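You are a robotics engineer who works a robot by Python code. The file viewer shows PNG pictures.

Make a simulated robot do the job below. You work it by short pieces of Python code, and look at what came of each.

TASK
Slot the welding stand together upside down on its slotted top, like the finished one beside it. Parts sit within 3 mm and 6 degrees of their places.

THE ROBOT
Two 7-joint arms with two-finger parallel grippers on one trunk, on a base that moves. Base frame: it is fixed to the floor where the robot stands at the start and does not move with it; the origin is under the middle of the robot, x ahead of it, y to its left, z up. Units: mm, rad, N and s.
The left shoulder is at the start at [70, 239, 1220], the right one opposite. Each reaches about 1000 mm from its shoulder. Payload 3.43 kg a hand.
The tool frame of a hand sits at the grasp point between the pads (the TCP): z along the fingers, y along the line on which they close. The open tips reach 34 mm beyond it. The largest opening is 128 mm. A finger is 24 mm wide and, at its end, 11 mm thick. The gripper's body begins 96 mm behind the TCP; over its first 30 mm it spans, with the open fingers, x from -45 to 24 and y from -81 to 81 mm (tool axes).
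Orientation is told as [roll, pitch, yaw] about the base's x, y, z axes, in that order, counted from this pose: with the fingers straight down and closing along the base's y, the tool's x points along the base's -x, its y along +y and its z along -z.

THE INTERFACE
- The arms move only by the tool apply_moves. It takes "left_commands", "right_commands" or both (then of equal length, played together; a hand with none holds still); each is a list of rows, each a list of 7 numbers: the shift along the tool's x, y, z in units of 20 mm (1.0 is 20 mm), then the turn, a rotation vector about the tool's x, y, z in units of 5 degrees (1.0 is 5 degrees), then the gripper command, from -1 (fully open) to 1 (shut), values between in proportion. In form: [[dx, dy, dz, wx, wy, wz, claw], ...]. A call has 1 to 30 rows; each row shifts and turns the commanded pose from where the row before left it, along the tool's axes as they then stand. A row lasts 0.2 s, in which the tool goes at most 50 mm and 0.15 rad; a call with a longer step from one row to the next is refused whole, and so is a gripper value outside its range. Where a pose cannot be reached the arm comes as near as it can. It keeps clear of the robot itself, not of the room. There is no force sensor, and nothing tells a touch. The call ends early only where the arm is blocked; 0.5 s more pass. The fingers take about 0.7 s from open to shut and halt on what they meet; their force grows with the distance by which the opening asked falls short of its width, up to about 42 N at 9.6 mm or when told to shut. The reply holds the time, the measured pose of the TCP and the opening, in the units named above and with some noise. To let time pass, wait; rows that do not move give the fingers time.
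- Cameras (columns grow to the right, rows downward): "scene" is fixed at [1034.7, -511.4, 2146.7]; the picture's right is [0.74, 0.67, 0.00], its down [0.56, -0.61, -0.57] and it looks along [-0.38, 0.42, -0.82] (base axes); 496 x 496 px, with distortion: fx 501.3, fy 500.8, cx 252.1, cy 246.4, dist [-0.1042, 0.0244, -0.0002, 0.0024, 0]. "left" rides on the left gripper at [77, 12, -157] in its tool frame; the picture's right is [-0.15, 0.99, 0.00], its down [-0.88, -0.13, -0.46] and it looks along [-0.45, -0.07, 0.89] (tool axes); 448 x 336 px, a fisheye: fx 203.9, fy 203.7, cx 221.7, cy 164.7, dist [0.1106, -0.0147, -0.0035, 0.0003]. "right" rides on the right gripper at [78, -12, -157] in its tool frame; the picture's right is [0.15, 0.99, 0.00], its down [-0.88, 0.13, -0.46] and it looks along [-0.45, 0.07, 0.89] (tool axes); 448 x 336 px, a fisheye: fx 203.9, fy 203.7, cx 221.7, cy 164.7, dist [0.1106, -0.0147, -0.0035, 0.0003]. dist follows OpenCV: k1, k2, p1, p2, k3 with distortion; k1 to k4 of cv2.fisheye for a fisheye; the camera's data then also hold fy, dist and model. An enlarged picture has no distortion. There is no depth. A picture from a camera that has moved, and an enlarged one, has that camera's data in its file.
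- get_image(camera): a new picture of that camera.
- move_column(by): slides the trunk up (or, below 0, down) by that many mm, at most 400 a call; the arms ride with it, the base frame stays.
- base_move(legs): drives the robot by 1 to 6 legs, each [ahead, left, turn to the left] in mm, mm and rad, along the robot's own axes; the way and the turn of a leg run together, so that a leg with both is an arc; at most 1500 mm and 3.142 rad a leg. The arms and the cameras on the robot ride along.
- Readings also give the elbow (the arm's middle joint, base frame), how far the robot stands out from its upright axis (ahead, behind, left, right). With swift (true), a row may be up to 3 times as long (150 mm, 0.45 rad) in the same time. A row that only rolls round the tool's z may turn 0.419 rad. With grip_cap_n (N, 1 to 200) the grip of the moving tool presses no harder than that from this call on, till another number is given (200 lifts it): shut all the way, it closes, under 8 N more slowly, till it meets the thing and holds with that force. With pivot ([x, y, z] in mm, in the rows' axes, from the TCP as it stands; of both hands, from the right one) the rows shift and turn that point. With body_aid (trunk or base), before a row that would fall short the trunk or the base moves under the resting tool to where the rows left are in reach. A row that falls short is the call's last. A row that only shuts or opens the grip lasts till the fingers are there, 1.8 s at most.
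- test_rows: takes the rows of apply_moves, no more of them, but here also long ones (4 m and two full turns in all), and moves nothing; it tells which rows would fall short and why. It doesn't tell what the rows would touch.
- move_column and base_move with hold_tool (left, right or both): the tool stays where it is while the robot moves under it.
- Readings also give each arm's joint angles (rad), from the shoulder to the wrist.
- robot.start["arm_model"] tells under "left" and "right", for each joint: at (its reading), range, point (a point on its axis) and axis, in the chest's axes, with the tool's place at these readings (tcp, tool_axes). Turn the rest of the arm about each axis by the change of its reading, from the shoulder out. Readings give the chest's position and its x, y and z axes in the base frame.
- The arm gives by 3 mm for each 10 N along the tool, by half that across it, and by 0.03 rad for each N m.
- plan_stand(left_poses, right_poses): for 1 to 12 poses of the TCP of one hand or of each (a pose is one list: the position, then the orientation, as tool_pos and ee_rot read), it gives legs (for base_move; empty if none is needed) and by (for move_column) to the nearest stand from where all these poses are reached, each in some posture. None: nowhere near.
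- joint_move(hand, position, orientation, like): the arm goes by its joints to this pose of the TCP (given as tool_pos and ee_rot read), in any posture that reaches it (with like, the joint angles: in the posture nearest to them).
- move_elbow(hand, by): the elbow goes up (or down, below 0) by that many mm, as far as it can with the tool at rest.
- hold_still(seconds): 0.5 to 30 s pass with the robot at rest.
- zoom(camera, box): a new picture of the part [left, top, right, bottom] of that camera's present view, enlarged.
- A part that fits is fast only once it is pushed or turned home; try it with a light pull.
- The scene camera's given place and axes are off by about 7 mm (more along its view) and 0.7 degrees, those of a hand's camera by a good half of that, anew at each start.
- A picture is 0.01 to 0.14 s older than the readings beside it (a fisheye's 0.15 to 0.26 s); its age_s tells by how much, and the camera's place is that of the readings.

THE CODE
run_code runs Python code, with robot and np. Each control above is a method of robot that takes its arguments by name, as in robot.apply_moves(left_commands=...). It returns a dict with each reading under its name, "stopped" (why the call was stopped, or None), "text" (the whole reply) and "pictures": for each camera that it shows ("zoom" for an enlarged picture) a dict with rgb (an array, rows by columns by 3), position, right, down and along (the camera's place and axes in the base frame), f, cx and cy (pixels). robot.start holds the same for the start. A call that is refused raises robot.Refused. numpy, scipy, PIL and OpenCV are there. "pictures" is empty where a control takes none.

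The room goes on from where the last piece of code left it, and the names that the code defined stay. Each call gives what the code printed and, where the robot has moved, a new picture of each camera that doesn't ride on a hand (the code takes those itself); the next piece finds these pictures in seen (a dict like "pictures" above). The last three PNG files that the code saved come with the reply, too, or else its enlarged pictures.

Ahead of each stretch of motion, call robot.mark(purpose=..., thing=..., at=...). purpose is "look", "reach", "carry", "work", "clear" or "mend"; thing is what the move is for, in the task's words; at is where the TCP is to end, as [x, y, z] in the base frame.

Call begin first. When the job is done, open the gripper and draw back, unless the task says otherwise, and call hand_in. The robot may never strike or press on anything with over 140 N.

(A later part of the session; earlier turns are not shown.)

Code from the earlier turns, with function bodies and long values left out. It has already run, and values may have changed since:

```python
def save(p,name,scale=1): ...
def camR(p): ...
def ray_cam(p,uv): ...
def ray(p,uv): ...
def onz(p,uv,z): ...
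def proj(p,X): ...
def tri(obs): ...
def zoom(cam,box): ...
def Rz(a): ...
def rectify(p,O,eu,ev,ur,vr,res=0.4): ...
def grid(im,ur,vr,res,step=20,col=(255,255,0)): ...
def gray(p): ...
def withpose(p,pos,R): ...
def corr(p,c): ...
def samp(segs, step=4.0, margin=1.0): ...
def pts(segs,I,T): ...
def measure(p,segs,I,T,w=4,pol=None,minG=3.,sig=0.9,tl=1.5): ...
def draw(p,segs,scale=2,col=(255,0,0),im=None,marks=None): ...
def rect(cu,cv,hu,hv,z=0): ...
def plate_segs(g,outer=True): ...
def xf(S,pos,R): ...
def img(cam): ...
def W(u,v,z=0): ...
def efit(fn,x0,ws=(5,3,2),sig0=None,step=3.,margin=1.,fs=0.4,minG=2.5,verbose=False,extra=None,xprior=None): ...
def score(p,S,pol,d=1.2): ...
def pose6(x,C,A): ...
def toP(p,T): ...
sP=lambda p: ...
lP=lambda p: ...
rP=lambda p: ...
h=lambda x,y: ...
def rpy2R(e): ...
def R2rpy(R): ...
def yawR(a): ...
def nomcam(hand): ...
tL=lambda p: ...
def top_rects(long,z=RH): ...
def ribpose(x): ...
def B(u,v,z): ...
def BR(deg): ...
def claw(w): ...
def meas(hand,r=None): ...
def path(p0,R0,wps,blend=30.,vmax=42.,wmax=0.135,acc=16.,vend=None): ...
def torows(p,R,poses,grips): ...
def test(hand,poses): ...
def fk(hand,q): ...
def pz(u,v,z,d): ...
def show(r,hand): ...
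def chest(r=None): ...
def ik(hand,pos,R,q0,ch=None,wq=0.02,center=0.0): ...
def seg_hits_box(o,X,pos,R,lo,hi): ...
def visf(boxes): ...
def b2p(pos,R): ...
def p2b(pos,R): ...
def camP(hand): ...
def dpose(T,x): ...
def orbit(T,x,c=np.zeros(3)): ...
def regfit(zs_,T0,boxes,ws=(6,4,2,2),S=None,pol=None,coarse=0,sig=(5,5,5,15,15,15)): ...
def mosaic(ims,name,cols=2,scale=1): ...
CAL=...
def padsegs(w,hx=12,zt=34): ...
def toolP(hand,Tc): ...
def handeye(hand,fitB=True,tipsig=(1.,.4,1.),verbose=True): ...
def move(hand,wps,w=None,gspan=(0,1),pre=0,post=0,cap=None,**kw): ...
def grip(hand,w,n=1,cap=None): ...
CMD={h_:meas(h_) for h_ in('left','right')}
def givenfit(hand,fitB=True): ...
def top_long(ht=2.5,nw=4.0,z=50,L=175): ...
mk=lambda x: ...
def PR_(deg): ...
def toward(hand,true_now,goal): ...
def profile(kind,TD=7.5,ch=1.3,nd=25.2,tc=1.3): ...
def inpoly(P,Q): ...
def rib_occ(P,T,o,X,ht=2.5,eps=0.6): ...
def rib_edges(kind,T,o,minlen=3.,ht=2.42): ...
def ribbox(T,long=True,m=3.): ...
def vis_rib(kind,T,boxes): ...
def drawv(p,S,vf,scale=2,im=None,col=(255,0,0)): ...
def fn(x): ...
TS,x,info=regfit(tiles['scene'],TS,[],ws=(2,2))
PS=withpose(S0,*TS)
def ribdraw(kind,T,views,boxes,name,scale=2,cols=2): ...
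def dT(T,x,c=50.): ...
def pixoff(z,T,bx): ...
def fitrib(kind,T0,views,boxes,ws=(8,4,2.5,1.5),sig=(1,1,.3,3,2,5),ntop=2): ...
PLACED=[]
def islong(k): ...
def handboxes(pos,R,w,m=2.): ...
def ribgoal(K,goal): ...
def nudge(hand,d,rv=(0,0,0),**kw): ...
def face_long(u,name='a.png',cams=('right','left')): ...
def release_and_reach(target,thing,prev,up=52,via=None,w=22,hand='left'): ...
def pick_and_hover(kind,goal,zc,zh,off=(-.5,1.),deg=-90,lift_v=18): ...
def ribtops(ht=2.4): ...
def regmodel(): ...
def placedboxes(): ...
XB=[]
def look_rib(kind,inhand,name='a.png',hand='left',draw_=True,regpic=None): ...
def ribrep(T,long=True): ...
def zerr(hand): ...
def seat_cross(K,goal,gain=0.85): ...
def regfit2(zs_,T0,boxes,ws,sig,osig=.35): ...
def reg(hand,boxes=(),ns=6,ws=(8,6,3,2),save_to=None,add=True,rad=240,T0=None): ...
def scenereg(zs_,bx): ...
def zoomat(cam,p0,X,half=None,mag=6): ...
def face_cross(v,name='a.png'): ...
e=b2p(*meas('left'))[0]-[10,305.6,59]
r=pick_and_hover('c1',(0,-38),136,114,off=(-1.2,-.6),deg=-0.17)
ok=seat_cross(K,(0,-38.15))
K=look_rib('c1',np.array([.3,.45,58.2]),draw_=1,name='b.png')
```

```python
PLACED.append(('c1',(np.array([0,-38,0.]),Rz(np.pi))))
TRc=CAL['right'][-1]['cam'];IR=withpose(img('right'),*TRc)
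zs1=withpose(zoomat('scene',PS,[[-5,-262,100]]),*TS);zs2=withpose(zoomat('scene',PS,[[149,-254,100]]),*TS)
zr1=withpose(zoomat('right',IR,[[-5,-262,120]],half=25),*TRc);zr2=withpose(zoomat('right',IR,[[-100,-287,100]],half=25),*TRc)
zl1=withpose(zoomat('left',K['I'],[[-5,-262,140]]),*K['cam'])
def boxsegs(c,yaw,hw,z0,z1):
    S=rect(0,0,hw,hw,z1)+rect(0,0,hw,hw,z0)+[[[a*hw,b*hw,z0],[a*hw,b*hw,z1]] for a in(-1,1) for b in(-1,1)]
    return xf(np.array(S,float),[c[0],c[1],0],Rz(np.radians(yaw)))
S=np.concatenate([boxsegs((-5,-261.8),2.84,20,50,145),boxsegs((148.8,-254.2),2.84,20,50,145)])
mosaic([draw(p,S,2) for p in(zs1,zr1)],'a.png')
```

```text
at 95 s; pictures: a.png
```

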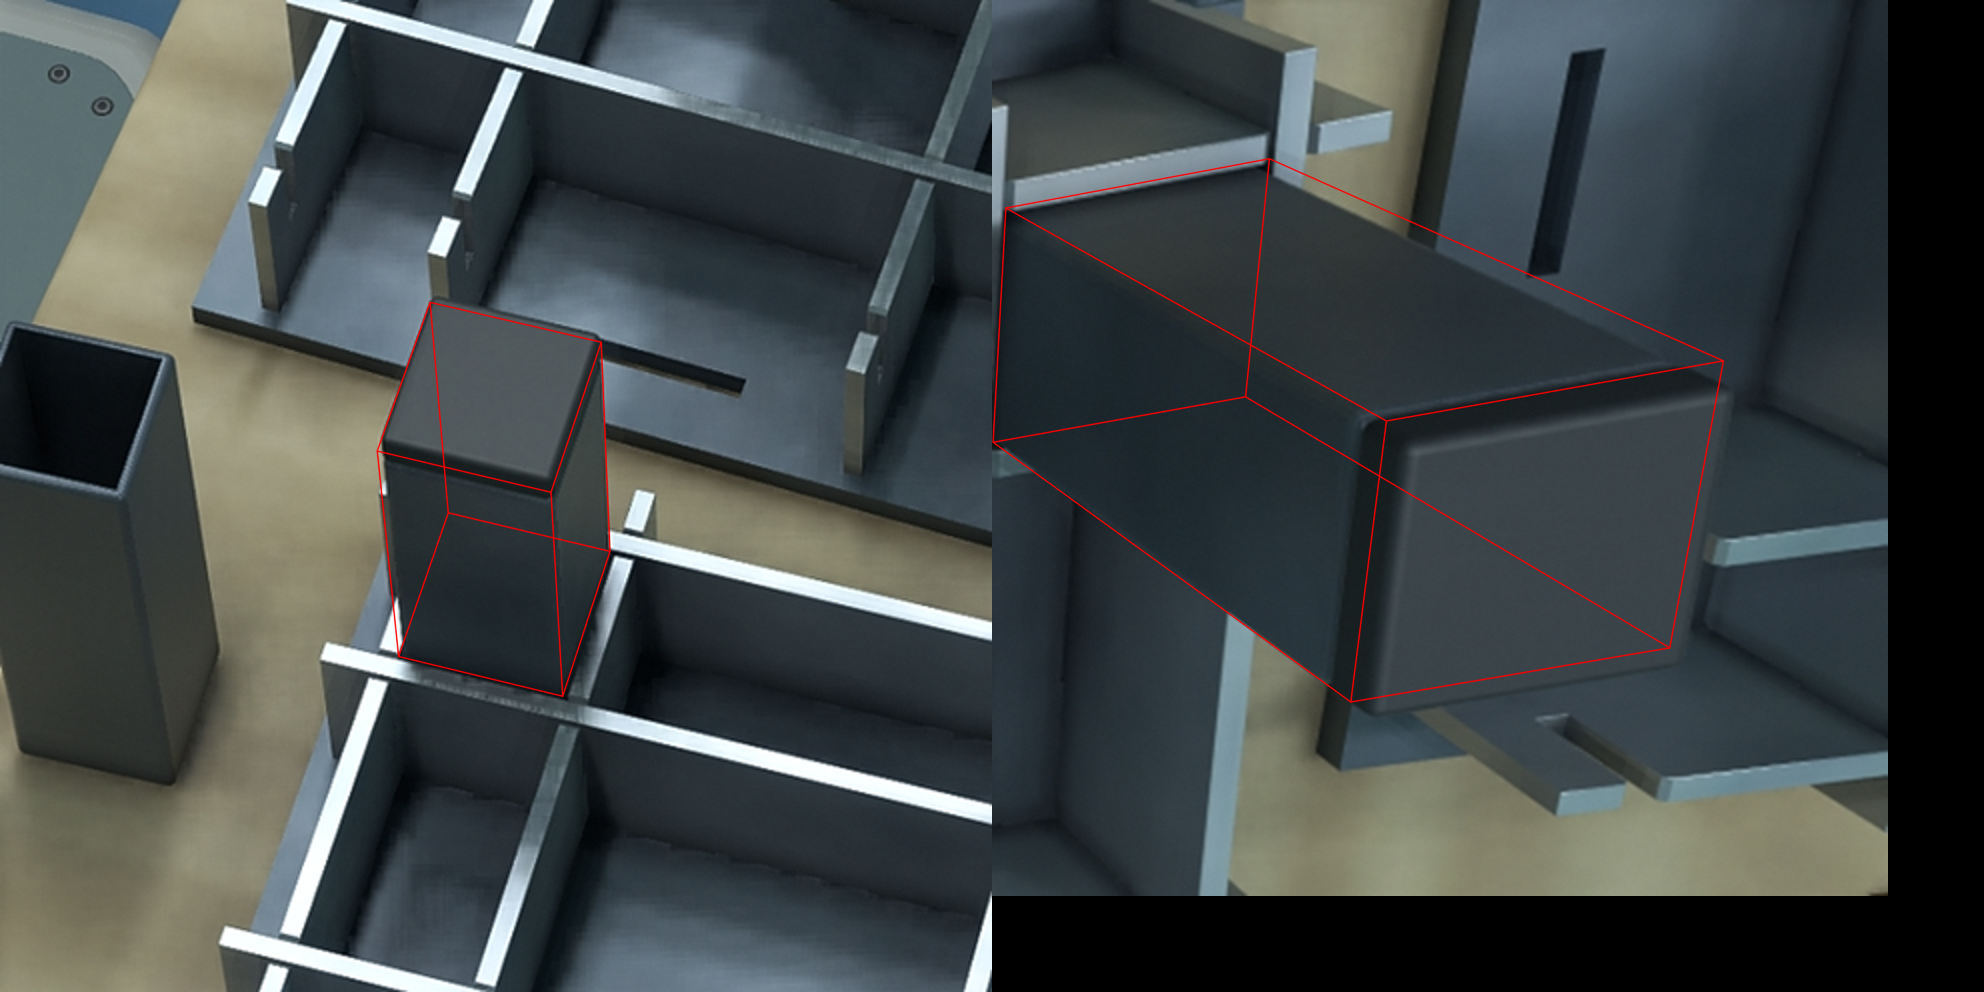

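```python
XB[:]=[(np.array([-5,-261.8,0.]),Rz(.05),[-22,-22,0],[22,22,150]),(np.array([148.8,-254.2,0.]),Rz(.05),[-22,-22,0],[22,22,150]),(np.array([-100,-289,0.]),np.eye(3),[-27,-27,0],[27,27,135])]
r=release_and_reach((B(9.5,341.5,68),BR(0)),'cross rib','cross rib',up=52)
e=b2p(*meas('left'))[0]-[10,341.6,67];assert r['stopped'] is None and np.abs(e).max()<2.5,e
r=pick_and_hover('c3',(0,-160),143,121.5,off=(-1.4,-1.1),deg=-0.17)
K=look_rib('c3',np.array([0.3,.45,65.8]),draw_=1)
```

```text
t 95.4 grip 21.6 P [ -0.32 -40.2   54.3 ] err [ 1.24 -0.3  -1.04] [ 1.99 -4.01 -0.89] None
t 99.6 rows 19 left P [  8.17 343.53  67.9 ] err [-1.33  2.03 -0.1 ] [ 1.99 -4.   -3.59] w 21.6 z 1220.1
t 100.2 grip 4.4 P [  8.27 342.05  67.8 ] err [-1.23  0.55 -0.2 ] [-0.   -2.   -3.59] None
t 105.5 rows 26 left P [  -3.02 -159.96  120.4 ] err [-1.62  1.14 -1.1 ] [ 0.    0.   -1.63] w 4.4 z 1219.8
reg left n [364, 110, 125, 111, 160, 228] mad [0.12 0.32 0.16 0.09 0.19 0.19] sd [0.02 0.02 0.05 0.3  0.38 0.07] 
  tool [  -1.05 -159.9   120.58] d [1.97 0.06 0.18] [-0.07 -0.23  1.66] 
  off [[0.34, -0.31], [-0.31, -0.09], [0.31, -0.36], [0.0, -0.0], [0.21, -0.13], [0.14, -0.26]]
scene reg [-0.08  0.16 -0.09 -0.1   0.06 -0.82] [474, 323, 603] [0.1  0.11 0.16]
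  hand [  -0.1  -159.45   54.57   -0.82   -0.49    0.96] [108, 149, 96] [0.14 0.07 0.12]
 scene [   0.37 -159.45   54.71    5.08    1.     -0.44] [475, 440] [0.1  0.14]
    hs [   0.29 -159.41   54.34   -0.02    3.54    1.02] [113, 151, 95, 479, 442] [0.27 0.14 0.13 0.24 0.23]
in hand [-1.32  0.49 66.25] [-0.05 -3.78  3.95]
at 106 s; pictures: scene, a.png
```

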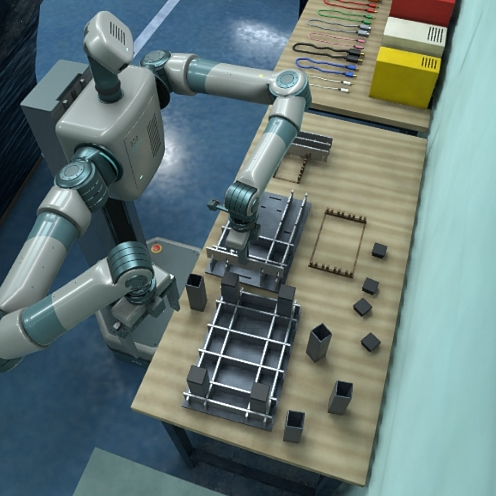

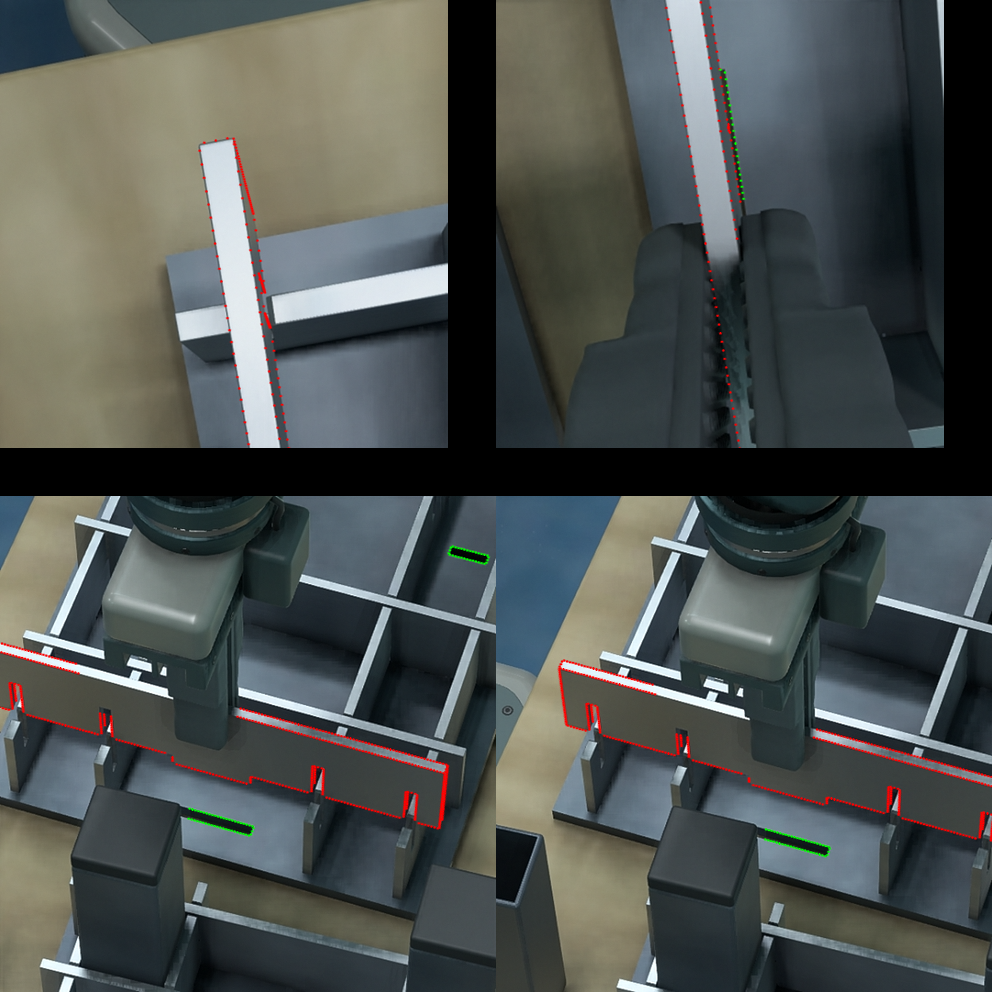

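```python
ok=seat_cross(K,(0,-160.1));print(ok)
if not ok: robot.hold_still(seconds=.5)
K=look_rib('c3',np.array([-1.2,.45,66.1]),draw_=1,name='b.png')
face_cross(378)
```

```text
t 107.6 rows 8 left P [  -2.38 -161.68   84.7 ] err [-0.73  0.   -1.76] [ 1.03  8.   -0.61] w 4.4 z 1222.6
t 108.8 rows 5 left P [  -2.63 -160.8    71.6 ] err [-0.99  0.89  2.14] [1.02 4.   0.39] w 4.4 z 1222.5
held at the tabs
False
reg left n [431, 126, 126, 48, 181, 54] mad [0.24 0.13 0.28 0.31 0.18 0.44] sd [0.02 0.02 0.06 0.38 0.39 0.1 ] 
  tool [  -1.07 -160.82   72.96] d [ 1.56 -0.02  1.36] [-3.26 -5.26 -0.43] 
  off [[0.27, -0.01], [-0.0, 0.12], [0.0, -0.0], [0.0, -0.0], [-0.01, 0.05], [-0.0, 0.17]]
scene reg [-0.1   0.28 -0.2  -0.25 -0.12 -1.18] [469, 337, 627] [0.17 0.09 0.18]
  hand [   1.12 -160.48    6.92   -1.4    -1.26   -0.4 ] [105, 128, 94] [0.14 0.05 0.11]
 scene [   0.78 -160.73    6.91    6.88    0.27   -2.93] [318, 324] [0.07 0.1 ]
    hs [   0.61 -160.5     5.91   -0.92    4.44   -0.5 ] [106, 126, 94, 319, 327] [0.12 0.08 0.16 0.14 0.08]
in hand [-1.59  0.48 67.05] [-1.32 -5.7   3.53]
at 109 s; pictures: scene, b.png, a.png
```

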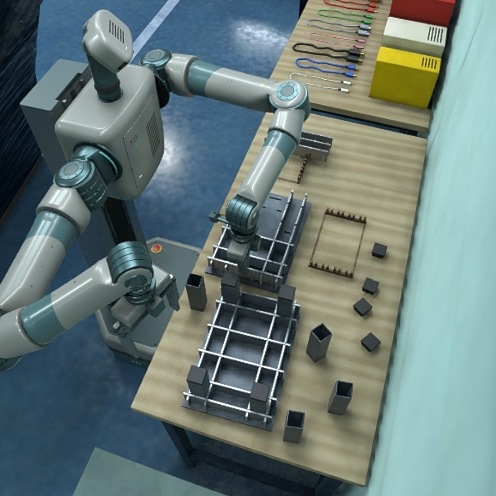

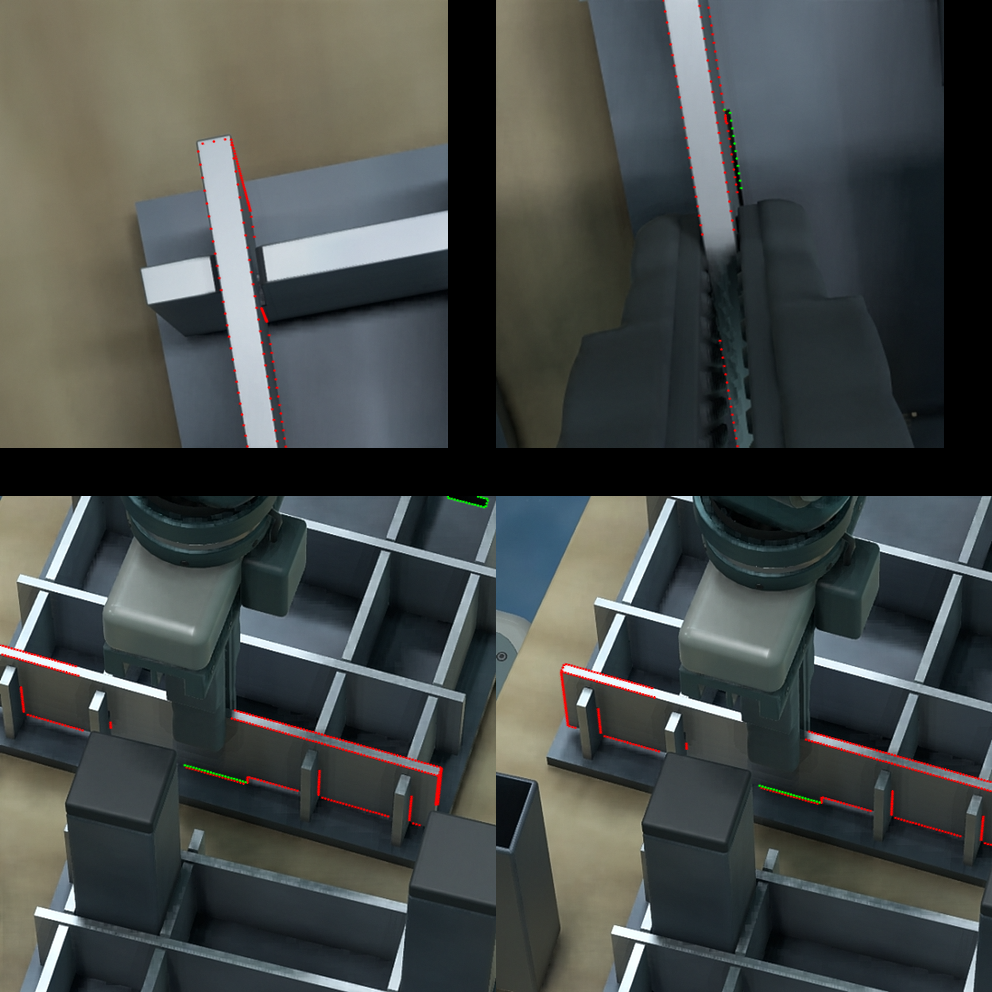

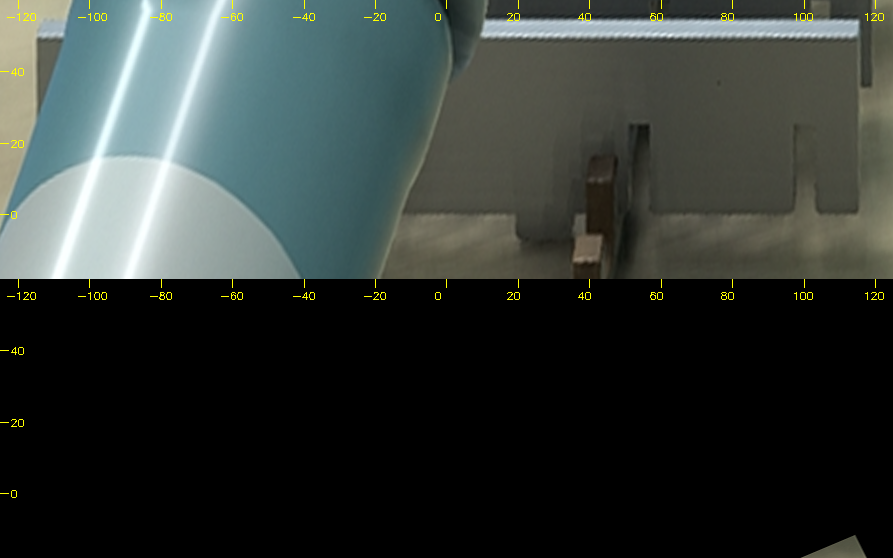

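```python
p,R=b2p(*CMD['left'])
r=move('left',[p2b(p+[-.2,1.5,2.5],R),p2b(p+[-.2,1.6,-.5],R)],vmax=1.3,blend=0,post=2)
```

```text
t 110.8 rows 7 left P [  -2.77 -160.85   68.6 ] err [-0.92 -0.76 -0.36] [-1.98  7.01  1.4 ] w 4.4 z 1221.9
at 111 s; pictures: scene
```

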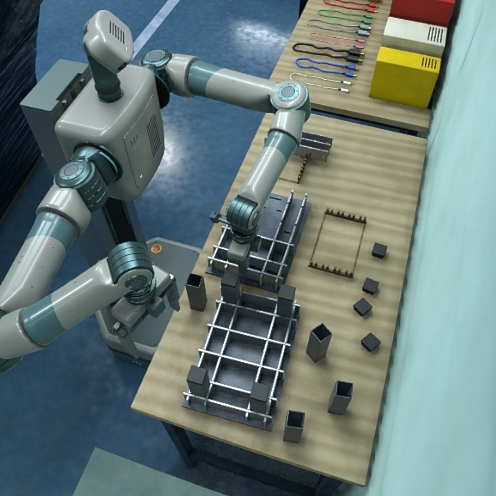

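```python
r=nudge('left',[0,-.4,-6],vmax=3,post=3)
K=look_rib('c3',np.array([-1.4,.45,66.3]),draw_=1,name='b.png')
```

```text
t 112.1 rows 6 left P [  -2.62 -161.24   64.9 ] err [-0.77 -0.76  1.94] [-1.01 -3.    0.39] w 4.4 z 1222.9
reg left n [416, 100, 138, 55, 113, 110] mad [0.22 0.13 0.25 0.55 0.16 0.25] sd [0.02 0.02 0.05 0.35 0.34 0.1 ] 
  tool [  -1.22 -160.19   66.89] d [1.4  1.05 1.99] [-3.27 -0.62 -1.36] 
  off [[0.37, 0.01], [0.1, 0.09], [0.0, 0.0], [0.0, 0.0], [0.1, 0.06], [0.09, 0.14]]
scene reg [-0.08  0.22 -0.15 -0.16 -0.02 -0.95] [469, 342, 629] [0.11 0.11 0.15]
  hand [   0.69 -159.95    0.61   -2.55   -4.47   -1.16] [100, 125, 94] [0.08 0.06 0.15]
 scene [   0.57 -160.05    0.44    3.1    -3.73   -3.33] [285, 299] [0.08 0.07]
    hs [   0.48 -159.97   -0.14   -2.25   -0.47   -1.37] [97, 126, 91, 292, 295] [0.12 0.06 0.14 0.08 0.07]
in hand [-1.45  0.52 67.04] [-2.03 -3.15  3.58]
at 112 s; pictures: scene, b.png
```

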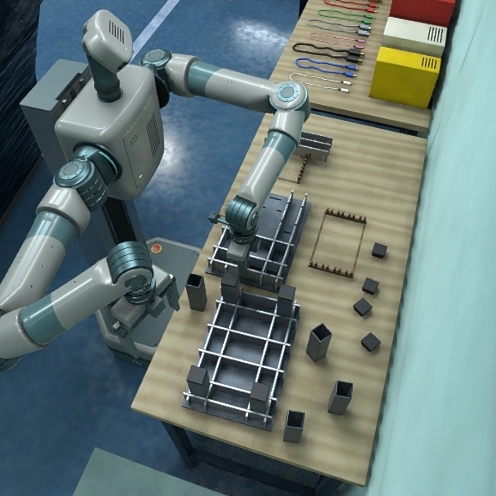

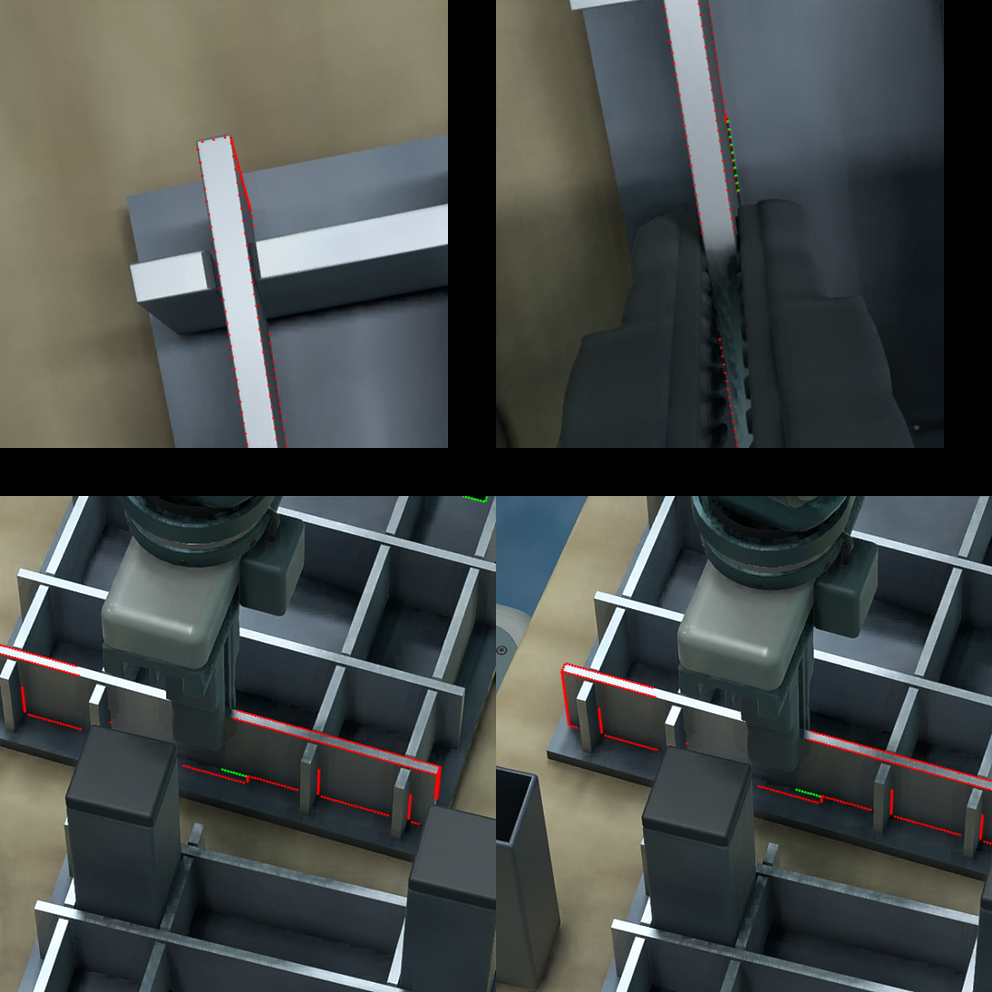

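```python
PLACED.append(('c3',(np.array([0,-160,0.]),Rz(np.pi))))
r=release_and_reach((B(9.8,377.2,61),BR(0)),'cross rib','cross rib',up=55)
e=b2p(*meas('left'))[0]-[10,377.6,60];assert r['stopped'] is None and np.abs(e).max()<2.5,e
r=pick_and_hover('c2',(0,113.7),137,114.5,off=(-1.4,-1.0),deg=-0.2)
K=look_rib('c2',np.array([0,.45,58.8]),draw_=1)
```

```text
t 113.0 grip 21.5 P [  -1.7  -159.47   61.2 ] err [ 0.15  1.02 -1.76] [-1.01 -2.    0.39] None
t 118.6 rows 23 left P [ 10.55 378.16  60.1 ] err [ 0.75  0.96 -0.9 ] [1.   1.   2.41] w 21.5 z 1223.8
t 119.2 grip 4.5 P [ 10.72 378.3   60.8 ] err [ 0.92  1.1  -0.2 ] [1.   2.   0.41] None
t 123.3 rows 20 left P [ -0.86 113.9  114.4 ] err [ 0.54  1.2  -0.1 ] [-2.    0.01 -0.1 ] w 4.5 z 1224.8
reg left n [82, 56, 171, 87, 479, 215] mad [0.14 0.35 0.14 0.6  0.2  0.15] sd [0.02 0.02 0.05 0.28 0.23 0.08] 
  tool [  0.56 114.29 114.28] d [ 1.42  0.39 -0.13] [-1.44  0.82  0.59] 
  off [[0.38, -0.2], [-0.04, -0.12], [0.24, -0.25], [0.0, -0.0], [0.42, 0.14], [0.29, 0.02], [-0.0, 0.39]]
scene reg [ 0.05 -0.24  0.31 -0.11  0.13 -0.11] [385, 427, 1134] [0.1  0.22 0.09]
  hand [  0.47 114.49  55.19  -3.21   0.61  -0.43] [120, 144, 87] [0.11 0.08 0.13]
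 scene [  0.21 114.62  55.2    7.14   0.27   1.15] [533, 509] [0.12 0.13]
    hs [  0.21 114.52  54.85  -2.4   -1.46  -0.18] [116, 146, 89, 532, 510] [0.18 0.13 0.16 0.19 0.29]
in hand [ 0.3   0.43 59.43] [-1.04  2.29  2.81]
at 123 s; pictures: scene, a.png
```

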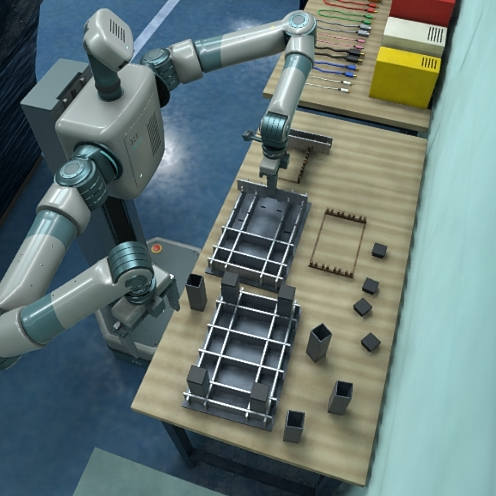

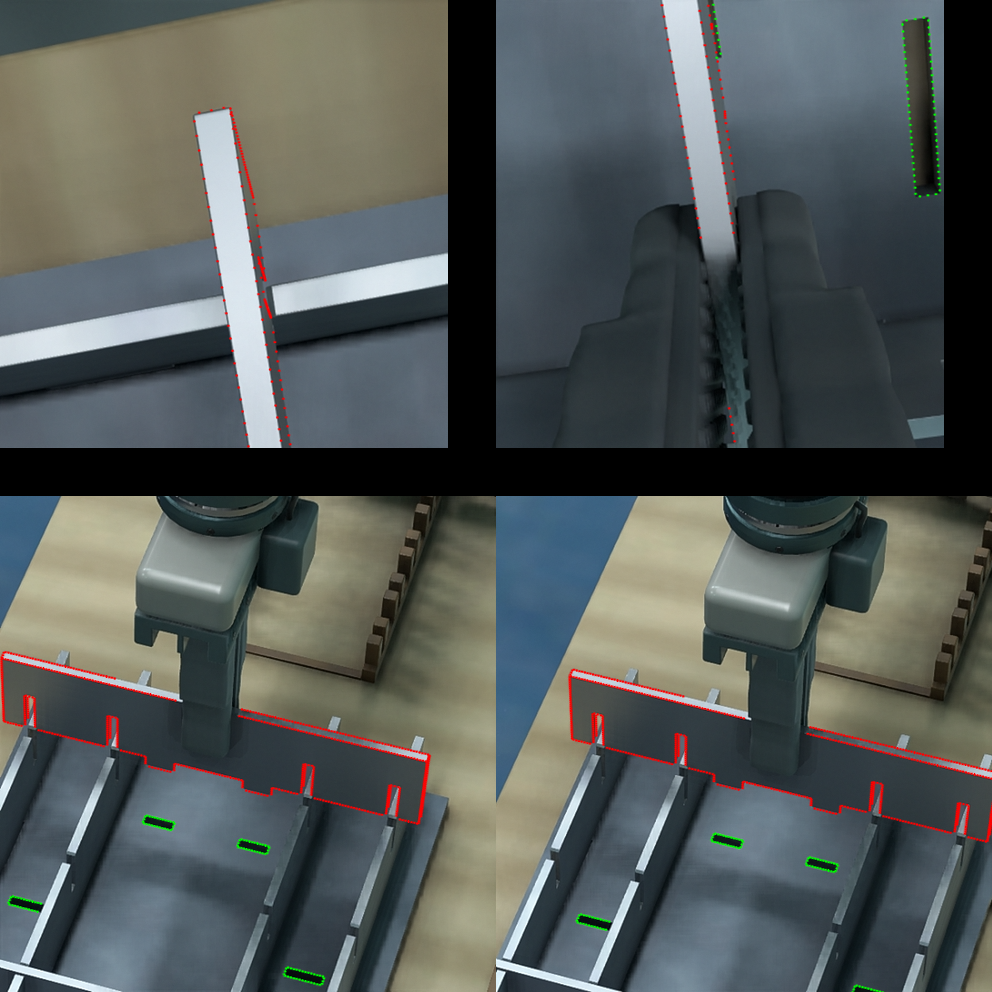

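```python
ok=seat_cross(K,(0.1,113.7),gain=.7);print(ok)
if not ok: robot.hold_still(seconds=.5)
K=look_rib('c2',np.array([.3,.45,59]),draw_=1,name='b.png')
face_cross(414)
```

```text
t 125.3 rows 8 left P [ -0.61 113.24  77.6 ] err [ 0.86  1.11 -1.32] [-2.    0.01 -0.28] w 4.5 z 1224.8
t 126.6 rows 5 left P [ -0.51 112.75  62.3 ] err [0.97 0.62 0.38] [ 0.    0.   -0.28] w 4.5 z 1224.8
t 127.9 rows 6 left P [ -0.6  111.58  57.6 ] err [ 0.87 -0.54  2.18] [ 0.01  2.   -0.28] w 4.5 z 1225.0
True
reg left n [77, 51, 357, 56, 447, 170] mad [0.16 0.28 0.24 0.68 0.26 0.21] sd [0.02 0.02 0.05 0.36 0.23 0.07] 
  tool [  0.59 113.07  58.83] d [1.19 1.49 1.23] [-3.21  0.65 -0.44] 
  off [[0.45, -0.16], [0.01, -0.05], [-0.0, -0.0], [0.0, -0.0], [-0.0, -0.11], [0.3, 0.04], [-0.0, -0.07]]
scene reg [ 0.01 -0.15  0.22 -0.18 -0.07 -0.28] [663, 733, 1163] [0.08 0.17 0.1 ]
  hand [  0.39 113.35  -0.27  -2.05   2.44  -1.48] [93, 121, 90] [0.1  0.08 0.25]
 scene [ -0.17 113.89  -0.69   4.59  -0.81  -1.22] [349, 348] [0.11 0.12]
    hs [ -0.05 113.36  -0.42  -1.75  -0.94  -1.18] [91, 121, 88, 335, 346] [0.18 0.06 0.23 0.13 0.15]
in hand [ 0.48  0.48 59.25] [-1.46  3.59  2.85]
at 128 s; pictures: scene, b.png, a.png
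```

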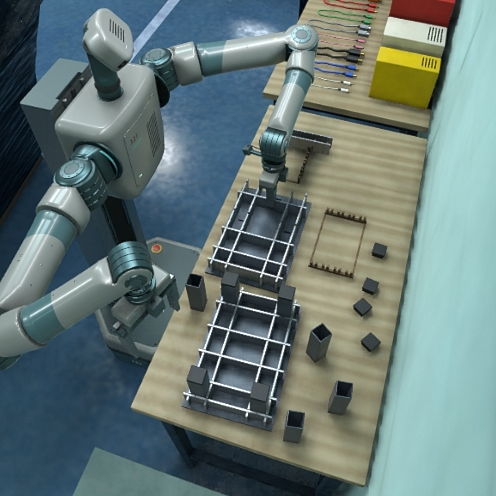

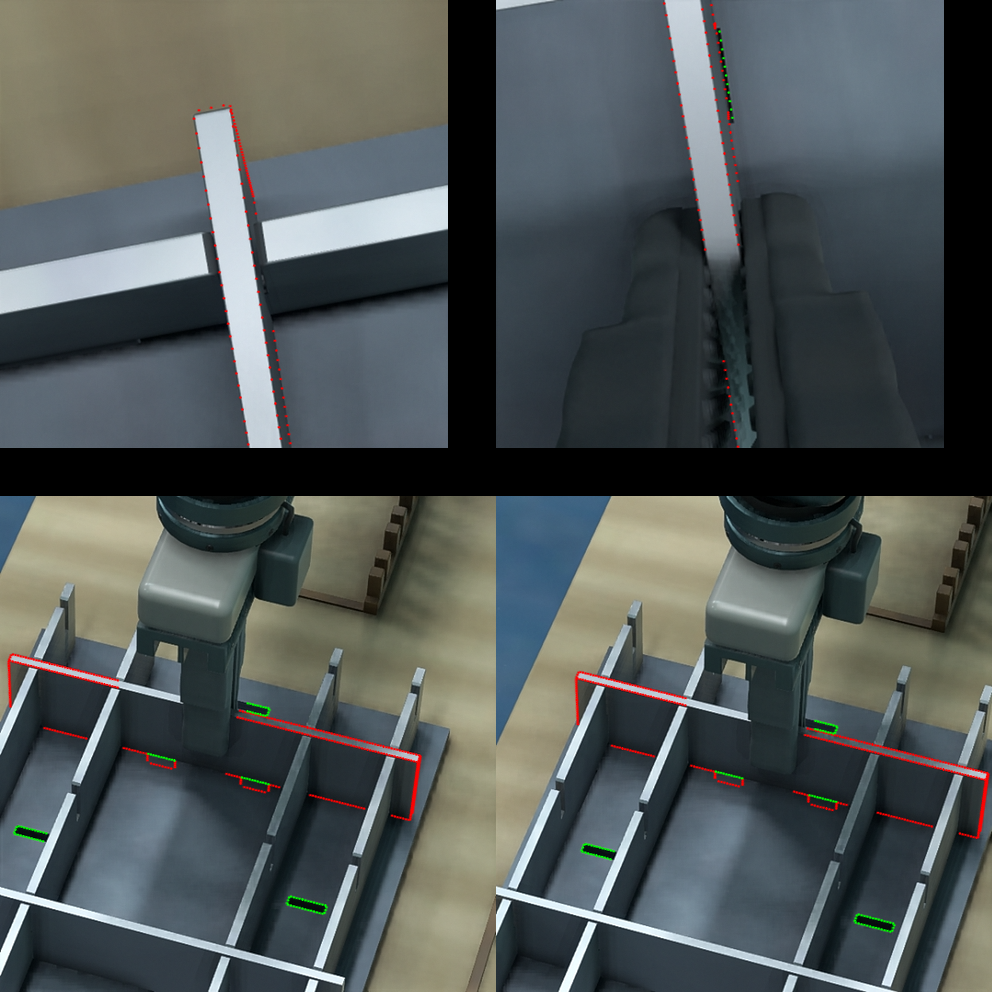

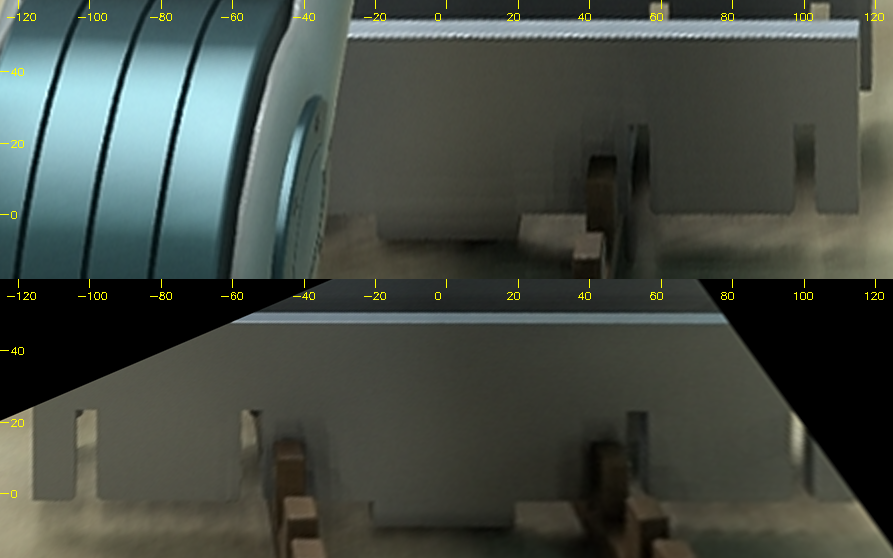

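```python
PLACED.append(('c2',(np.array([0,113.7,0.]),Rz(np.pi))))
r=release_and_reach((B(9.6,413.0,61),BR(0)),'cross rib','cross rib',up=57)
print(r['left_elbow'])
e=b2p(*meas('left'))[0]-[10,413.6,60];assert r['stopped'] is None and np.abs(e).max()<2.5,e
r=pick_and_hover('c3',(0,160),137,114.5,off=(-1.5,-1.5),deg=-0.2)
K=look_rib('c3',np.array([0,.45,59]),draw_=1)
```

```text
t 129.2 grip 21.6 P [ -1.19 112.95  54.9 ] err [ 0.29  0.82 -0.52] [1.01 2.   0.71] None
t 133.0 rows 18 left P [ 10.28 414.22  60.6 ] err [ 0.68  1.22 -0.4 ] [ 0.    2.   -2.59] w 21.6 z 1224.6
[-51.0, 676.9, 1246.9]
t 133.6 grip 4.8 P [ 10.1 414.3  60.7] err [ 0.5  1.3 -0.3] [ 0.    3.   -2.59] None
t 137.5 rows 19 left P [ -1.47 157.91 112.7 ] err [ 0.03 -0.59 -1.8 ] [1.01 3.   0.9 ] w 4.8 z 1224.5
reg left n [121, 221, 360, 44, 116, 182] mad [0.36 0.21 0.23 0.15 0.19 0.25] sd [0.02 0.02 0.06 0.45 0.32 0.08] 
  tool [ -0.54 159.2  112.92] d [0.92 1.29 0.22] [-1.87  3.08 -1.5 ] 
  off [[0.49, -0.33], [-0.01, -0.24], [0.19, -0.27], [0.0, -0.0], [-0.0, -0.05], [0.34, -0.03], [-0.0, 0.0], [0.4, -0.3]]
scene reg [ 0.03 -0.18  0.27 -0.16 -0.05 -0.11] [516, 594, 1268] [0.12 0.13 0.09]
  hand [ -0.4  159.39  53.76  -3.14   5.5   -1.64] [121, 149, 88] [0.15 0.08 0.13]
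 scene [ -0.72 160.48  53.75   8.69   5.29   3.5 ] [622, 582] [0.1 0.1]
    hs [ -0.44 159.44  54.36  -2.59  -0.5   -1.28] [118, 150, 90, 622, 582] [0.17 0.09 0.16 0.22 0.2 ]
in hand [-0.46  0.29 58.56] [1.71 6.58 2.81]
at 138 s; pictures: scene, a.png
```

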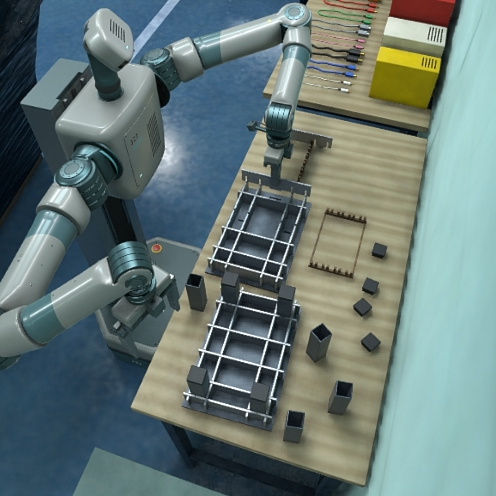

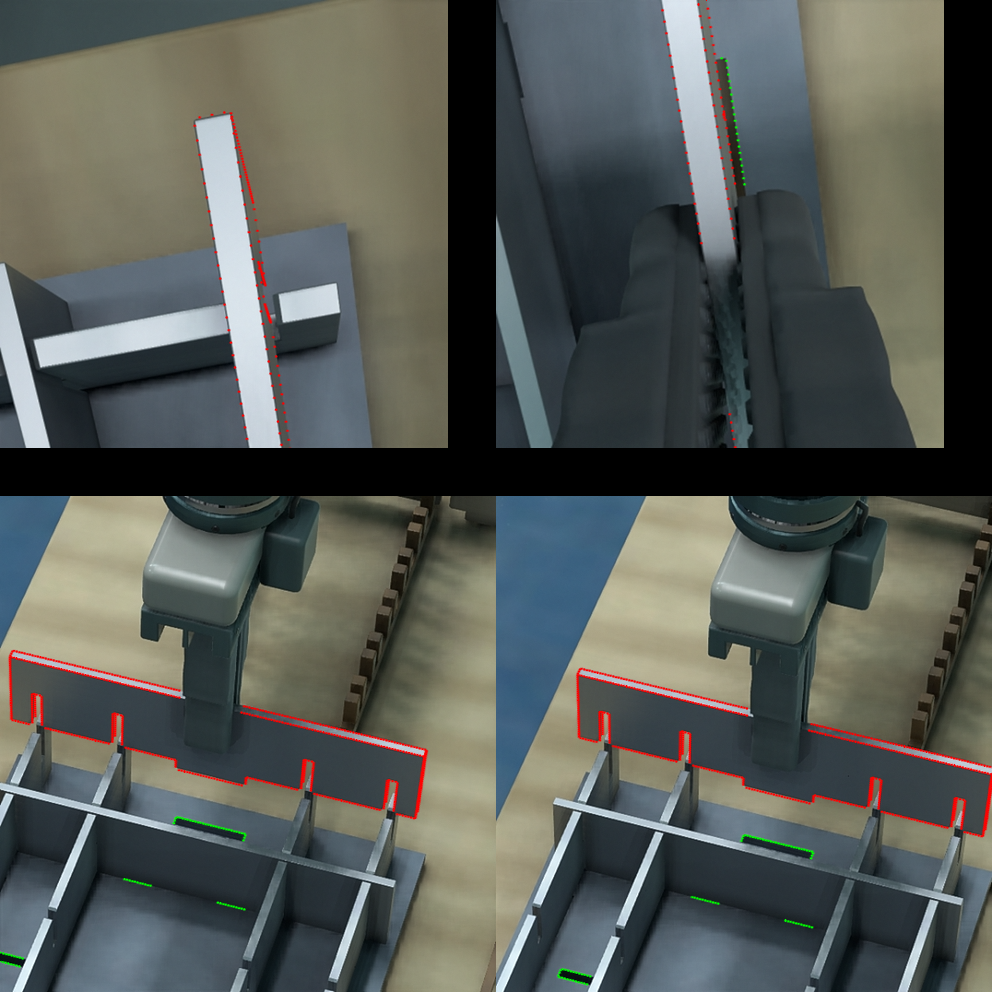

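```python
ok=seat_cross(K,(0.1,160),gain=.8);print(ok)
if not ok: robot.hold_still(seconds=.5)
K=look_rib('c3',np.array([-.3,.45,58.9]),draw_=1,name='b.png')
face_cross(450)
```

```text
t 139.5 rows 8 left P [ -2.13 157.67  79.2 ] err [-1.06 -1.28 -0.84] [3.01 6.   1.61] w 4.8 z 1221.7
t 140.8 rows 5 left P [ -1.05 158.82  61.8 ] err [ 0.02 -0.12 -1.24] [1.01 6.   1.62] w 4.8 z 1221.8
t 142.0 rows 6 left P [ -0.65 158.97  57.8 ] err [0.42 0.03 1.26] [ 4.01  1.99 -1.38] w 4.8 z 1221.9
True
reg left n [101, 44, 476, 48, 95, 277] mad [0.18 0.11 0.29 0.15 0.19 0.15] sd [0.02 0.02 0.05 0.37 0.28 0.07] 
  tool [ -0.01 159.66  58.57] d [0.64 0.69 0.76] [-2.29  1.02  0.  ] 
  off [[0.42, -0.3], [0.18, -0.35], [0.03, 0.1], [-0.0, 0.0], [-0.0, 0.34], [0.0, 0.06], [-0.0, 0.57], [0.31, -0.37]]
scene reg [-0.1   0.11 -0.03  0.03  0.24  0.25] [596, 694, 1247] [0.14 0.2  0.14]
  hand [  0.41 160.14  -0.39   1.48   2.08  -0.71] [90, 119, 88] [0.14 0.09 0.28]
 scene [  0.15 160.32  -0.47   1.92   2.5    1.88] [300, 299] [0.06 0.07]
    hs [  0.27 160.12  -0.32   1.09  -0.48  -0.6 ] [88, 119, 90, 372, 374] [0.12 0.07 0.28 0.12 0.1 ]
in hand [-0.45  0.37 58.89] [0.61 3.48 3.  ]
at 142 s; pictures: scene, b.png, a.png
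```

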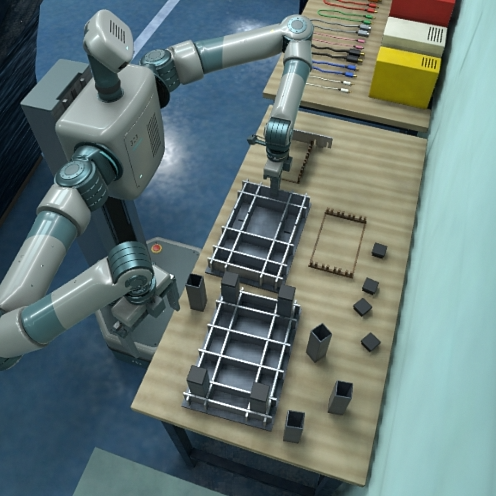

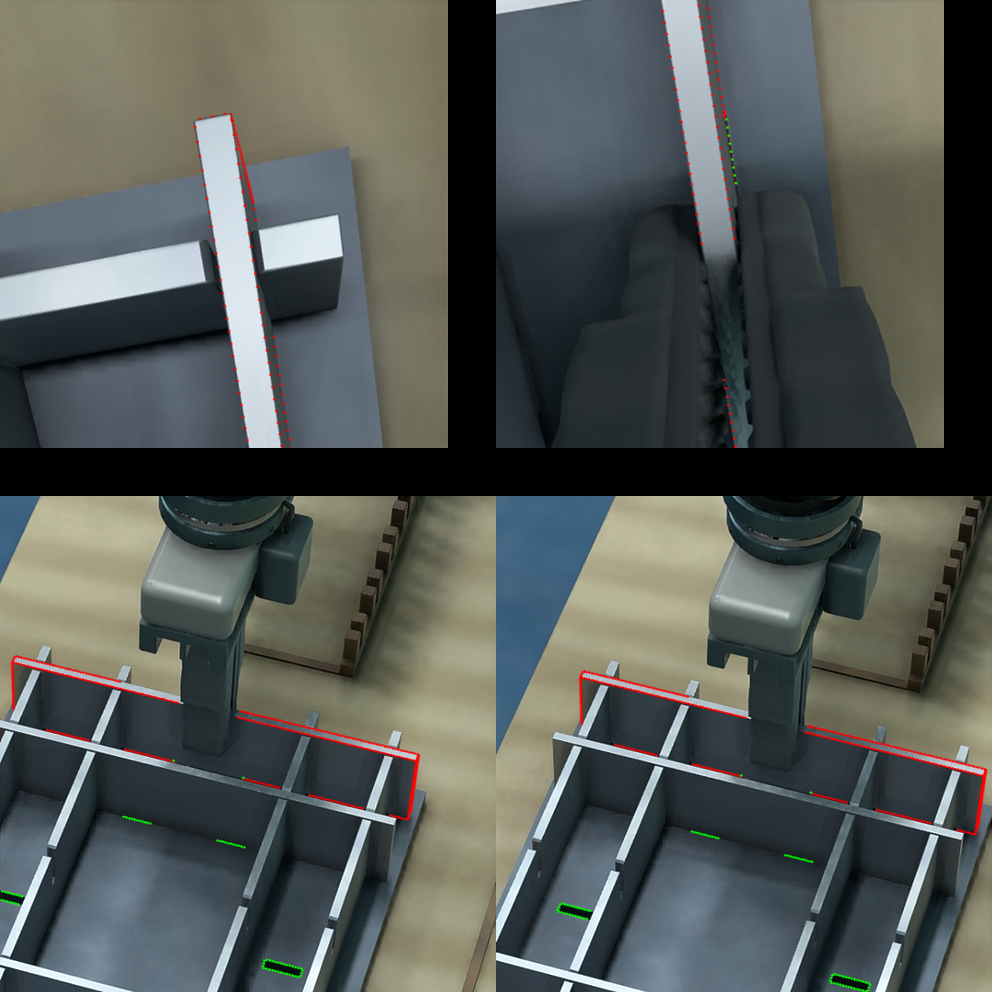

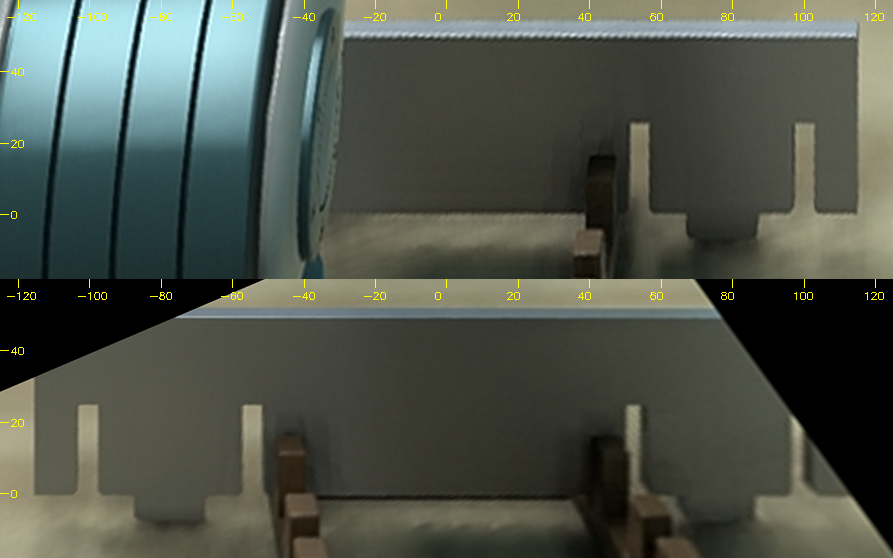

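```python
PLACED.append(('c3',(np.array([0,160,0.]),Rz(np.pi))))
tt=test('left',[(B(0,160,115),BR(0)),(B(10,449,118),BR(0)),(B(10,449,61),BR(0)),(B(10,449,137),BR(0)),(B(0,38,137),BR(0)),(B(0,38,55),BR(0))]);print(tt);assert 'every row' in tt
r=release_and_reach((B(9.6,448.8,61),BR(0)),'cross rib','cross rib',up=57)
print(r['left_elbow'],r['left_joint angles'])
e=b2p(*meas('left'))[0]-[10,449.6,60];assert r['stopped'] is None and np.abs(e).max()<2.5,e
r=pick_and_hover('c1',(0,38),137,114.5,off=(-1.4,-1.3),deg=-0.2)
K=look_rib('c1',np.array([0,.45,59]),draw_=1)
```

```text
every row is in reach
t 142.8 grip 21.6 P [ -1.42 159.21  54.8 ] err [-0.35  0.27 -1.74] [ 4.01  3.99 -1.39] None
t 146.3 rows 17 left P [ 11.49 451.36  58.6 ] err [ 1.89  2.56 -2.4 ] [ 4.01  3.99 -3.6 ] w 21.6 z 1226.4
[-73.5, 674.9, 1244.2] [1.81, 1.299, -2.065, 2.035, 1.508, -1.309, 0.724]
t 146.9 grip 4.9 P [ 10.05 448.94  59.2 ] err [ 0.45  0.14 -1.8 ] [ 1.01  3.   -5.59] None
t 151.6 rows 23 left P [ -1.91  36.35 112.4 ] err [-0.51 -0.35 -2.1 ] [-1.   1.  -0.1] w 4.9 z 1221.2
reg left n [367, 143, 290, 249, 180, 365] mad [0.14 0.26 0.12 0.11 0.19 0.14] sd [0.02 0.12 0.05 0.2  0.19 0.05] 
  tool [  1.16  36.83 113.02] d [3.07 0.48 0.61] [-1.41  1.13  1.53] 
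  off [[0.4, -0.11], [0.22, -0.06], [0.27, -0.15], [0.0, 0.0], [0.31, 0.12], [0.29, 0.06], [0.35, 0.34], [0.29, -0.27], [0.49, 0.06]]
scene reg [ 0.06 -0.29  0.31 -0.12 -0.31 -0.52] [805, 766, 1040] [0.08 0.09 0.08]
  hand [ 1.59 37.05 53.93 -1.75  1.4   0.6 ] [124, 148, 71] [0.09 0.07 0.09]
 scene [ 1.15 38.36 54.04  6.07  2.02  4.52] [505, 458] [0.11 0.1 ]
    hs [ 1.54 37.11 55.2  -1.74 -2.49  0.96] [121, 147, 81, 503, 460] [0.2  0.08 0.14 0.26 0.2 ]
in hand [-0.51  0.42 57.81] [-0.66  4.62  3.01]
at 152 s; pictures: scene, a.png
```

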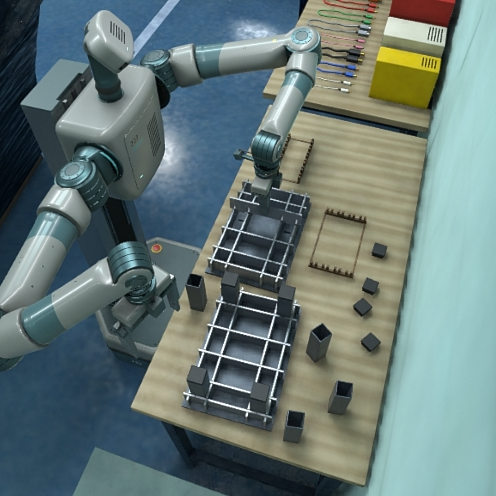

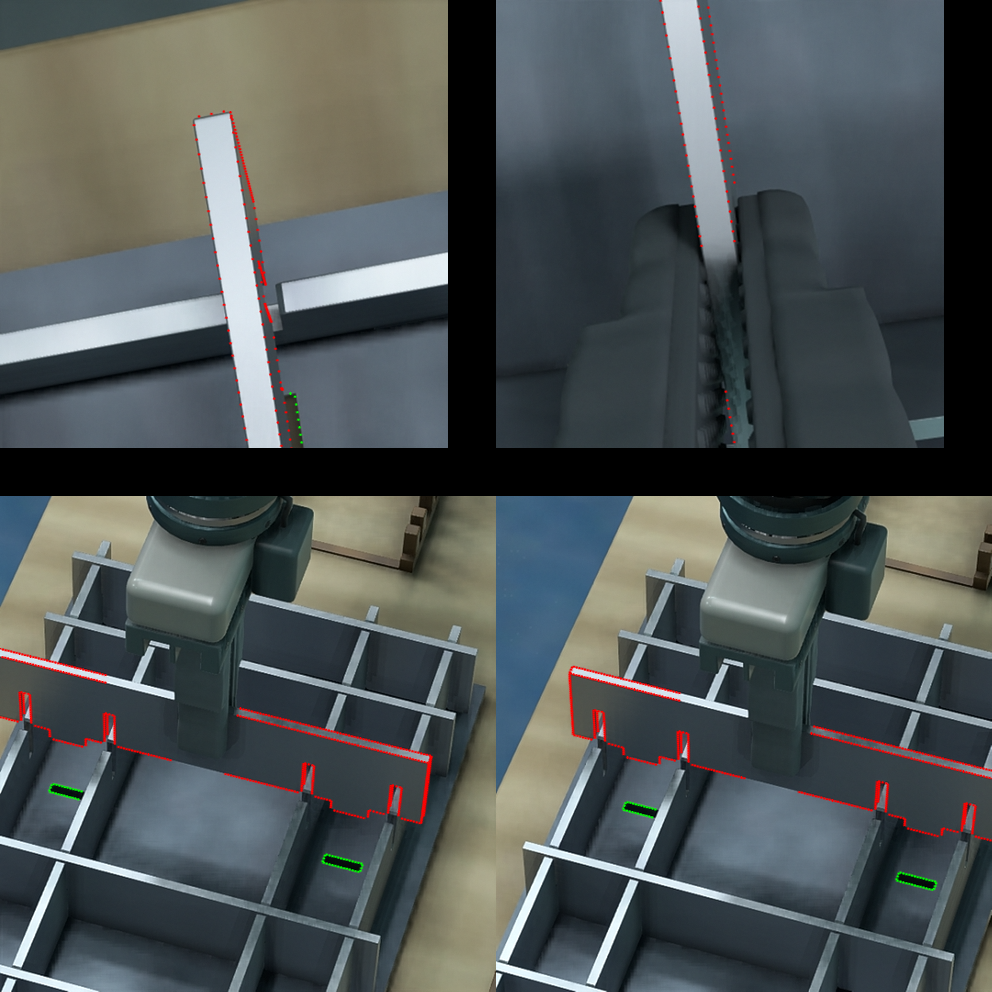

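```python
ok=seat_cross(K,(0.25,38),gain=.8);print(ok)
if not ok: robot.hold_still(seconds=.5)
K=look_rib('c1',np.array([-.4,.45,58.4]),draw_=1,name='b.png')
```

```text
t 153.6 rows 8 left P [-1.95 37.25 77.6 ] err [ 0.49 -0.16 -2.  ] [1.   1.   0.86] w 4.9 z 1221.2
t 155.1 rows 5 left P [-2.12 37.11 60.8 ] err [ 0.31 -0.3  -1.8 ] [-0.   -1.    3.86] w 4.9 z 1223.1
t 156.3 rows 6 left P [-1.61 36.54 57.4 ] err [ 0.83 -0.87  1.3 ] [0.   1.   1.86] w 4.9 z 1223.1
True
reg left n [358, 194, 127, 161, 230, 288] mad [0.16 0.11 0.13 0.14 0.15 0.19] sd [0.02 0.13 0.05 0.34 0.23 0.06] 
  tool [-0.38 37.86 57.59] d [1.23 1.31 0.18] [-0.35  1.9  -0.2 ] 
  off [[0.33, -0.12], [0.13, -0.08], [0.0, 0.0], [0.0, 0.0], [0.0, 0.12], [0.18, -0.01], [-0.0, 0.45], [0.23, -0.36], [0.39, -0.01]]
scene reg [ 0.09 -0.16  0.43 -0.08 -0.27 -0.59] [1010, 973, 1096] [0.09 0.09 0.08]
  hand [ 0.04 38.35 -0.89  2.21  2.    0.21] [93, 115, 85] [0.18 0.05 0.14]
 scene [-0.35 39.31 -1.23  3.54  0.46  0.37] [304, 279] [0.12 0.08]
    hs [ 0.01 38.37 -0.07  2.21  0.09  0.17] [91, 118, 87, 315, 283] [0.25 0.07 0.14 0.12 0.09]
in hand [-0.56  0.54 57.66] [-2.56  2.81  2.96]
at 156 s; pictures: scene, b.png
```

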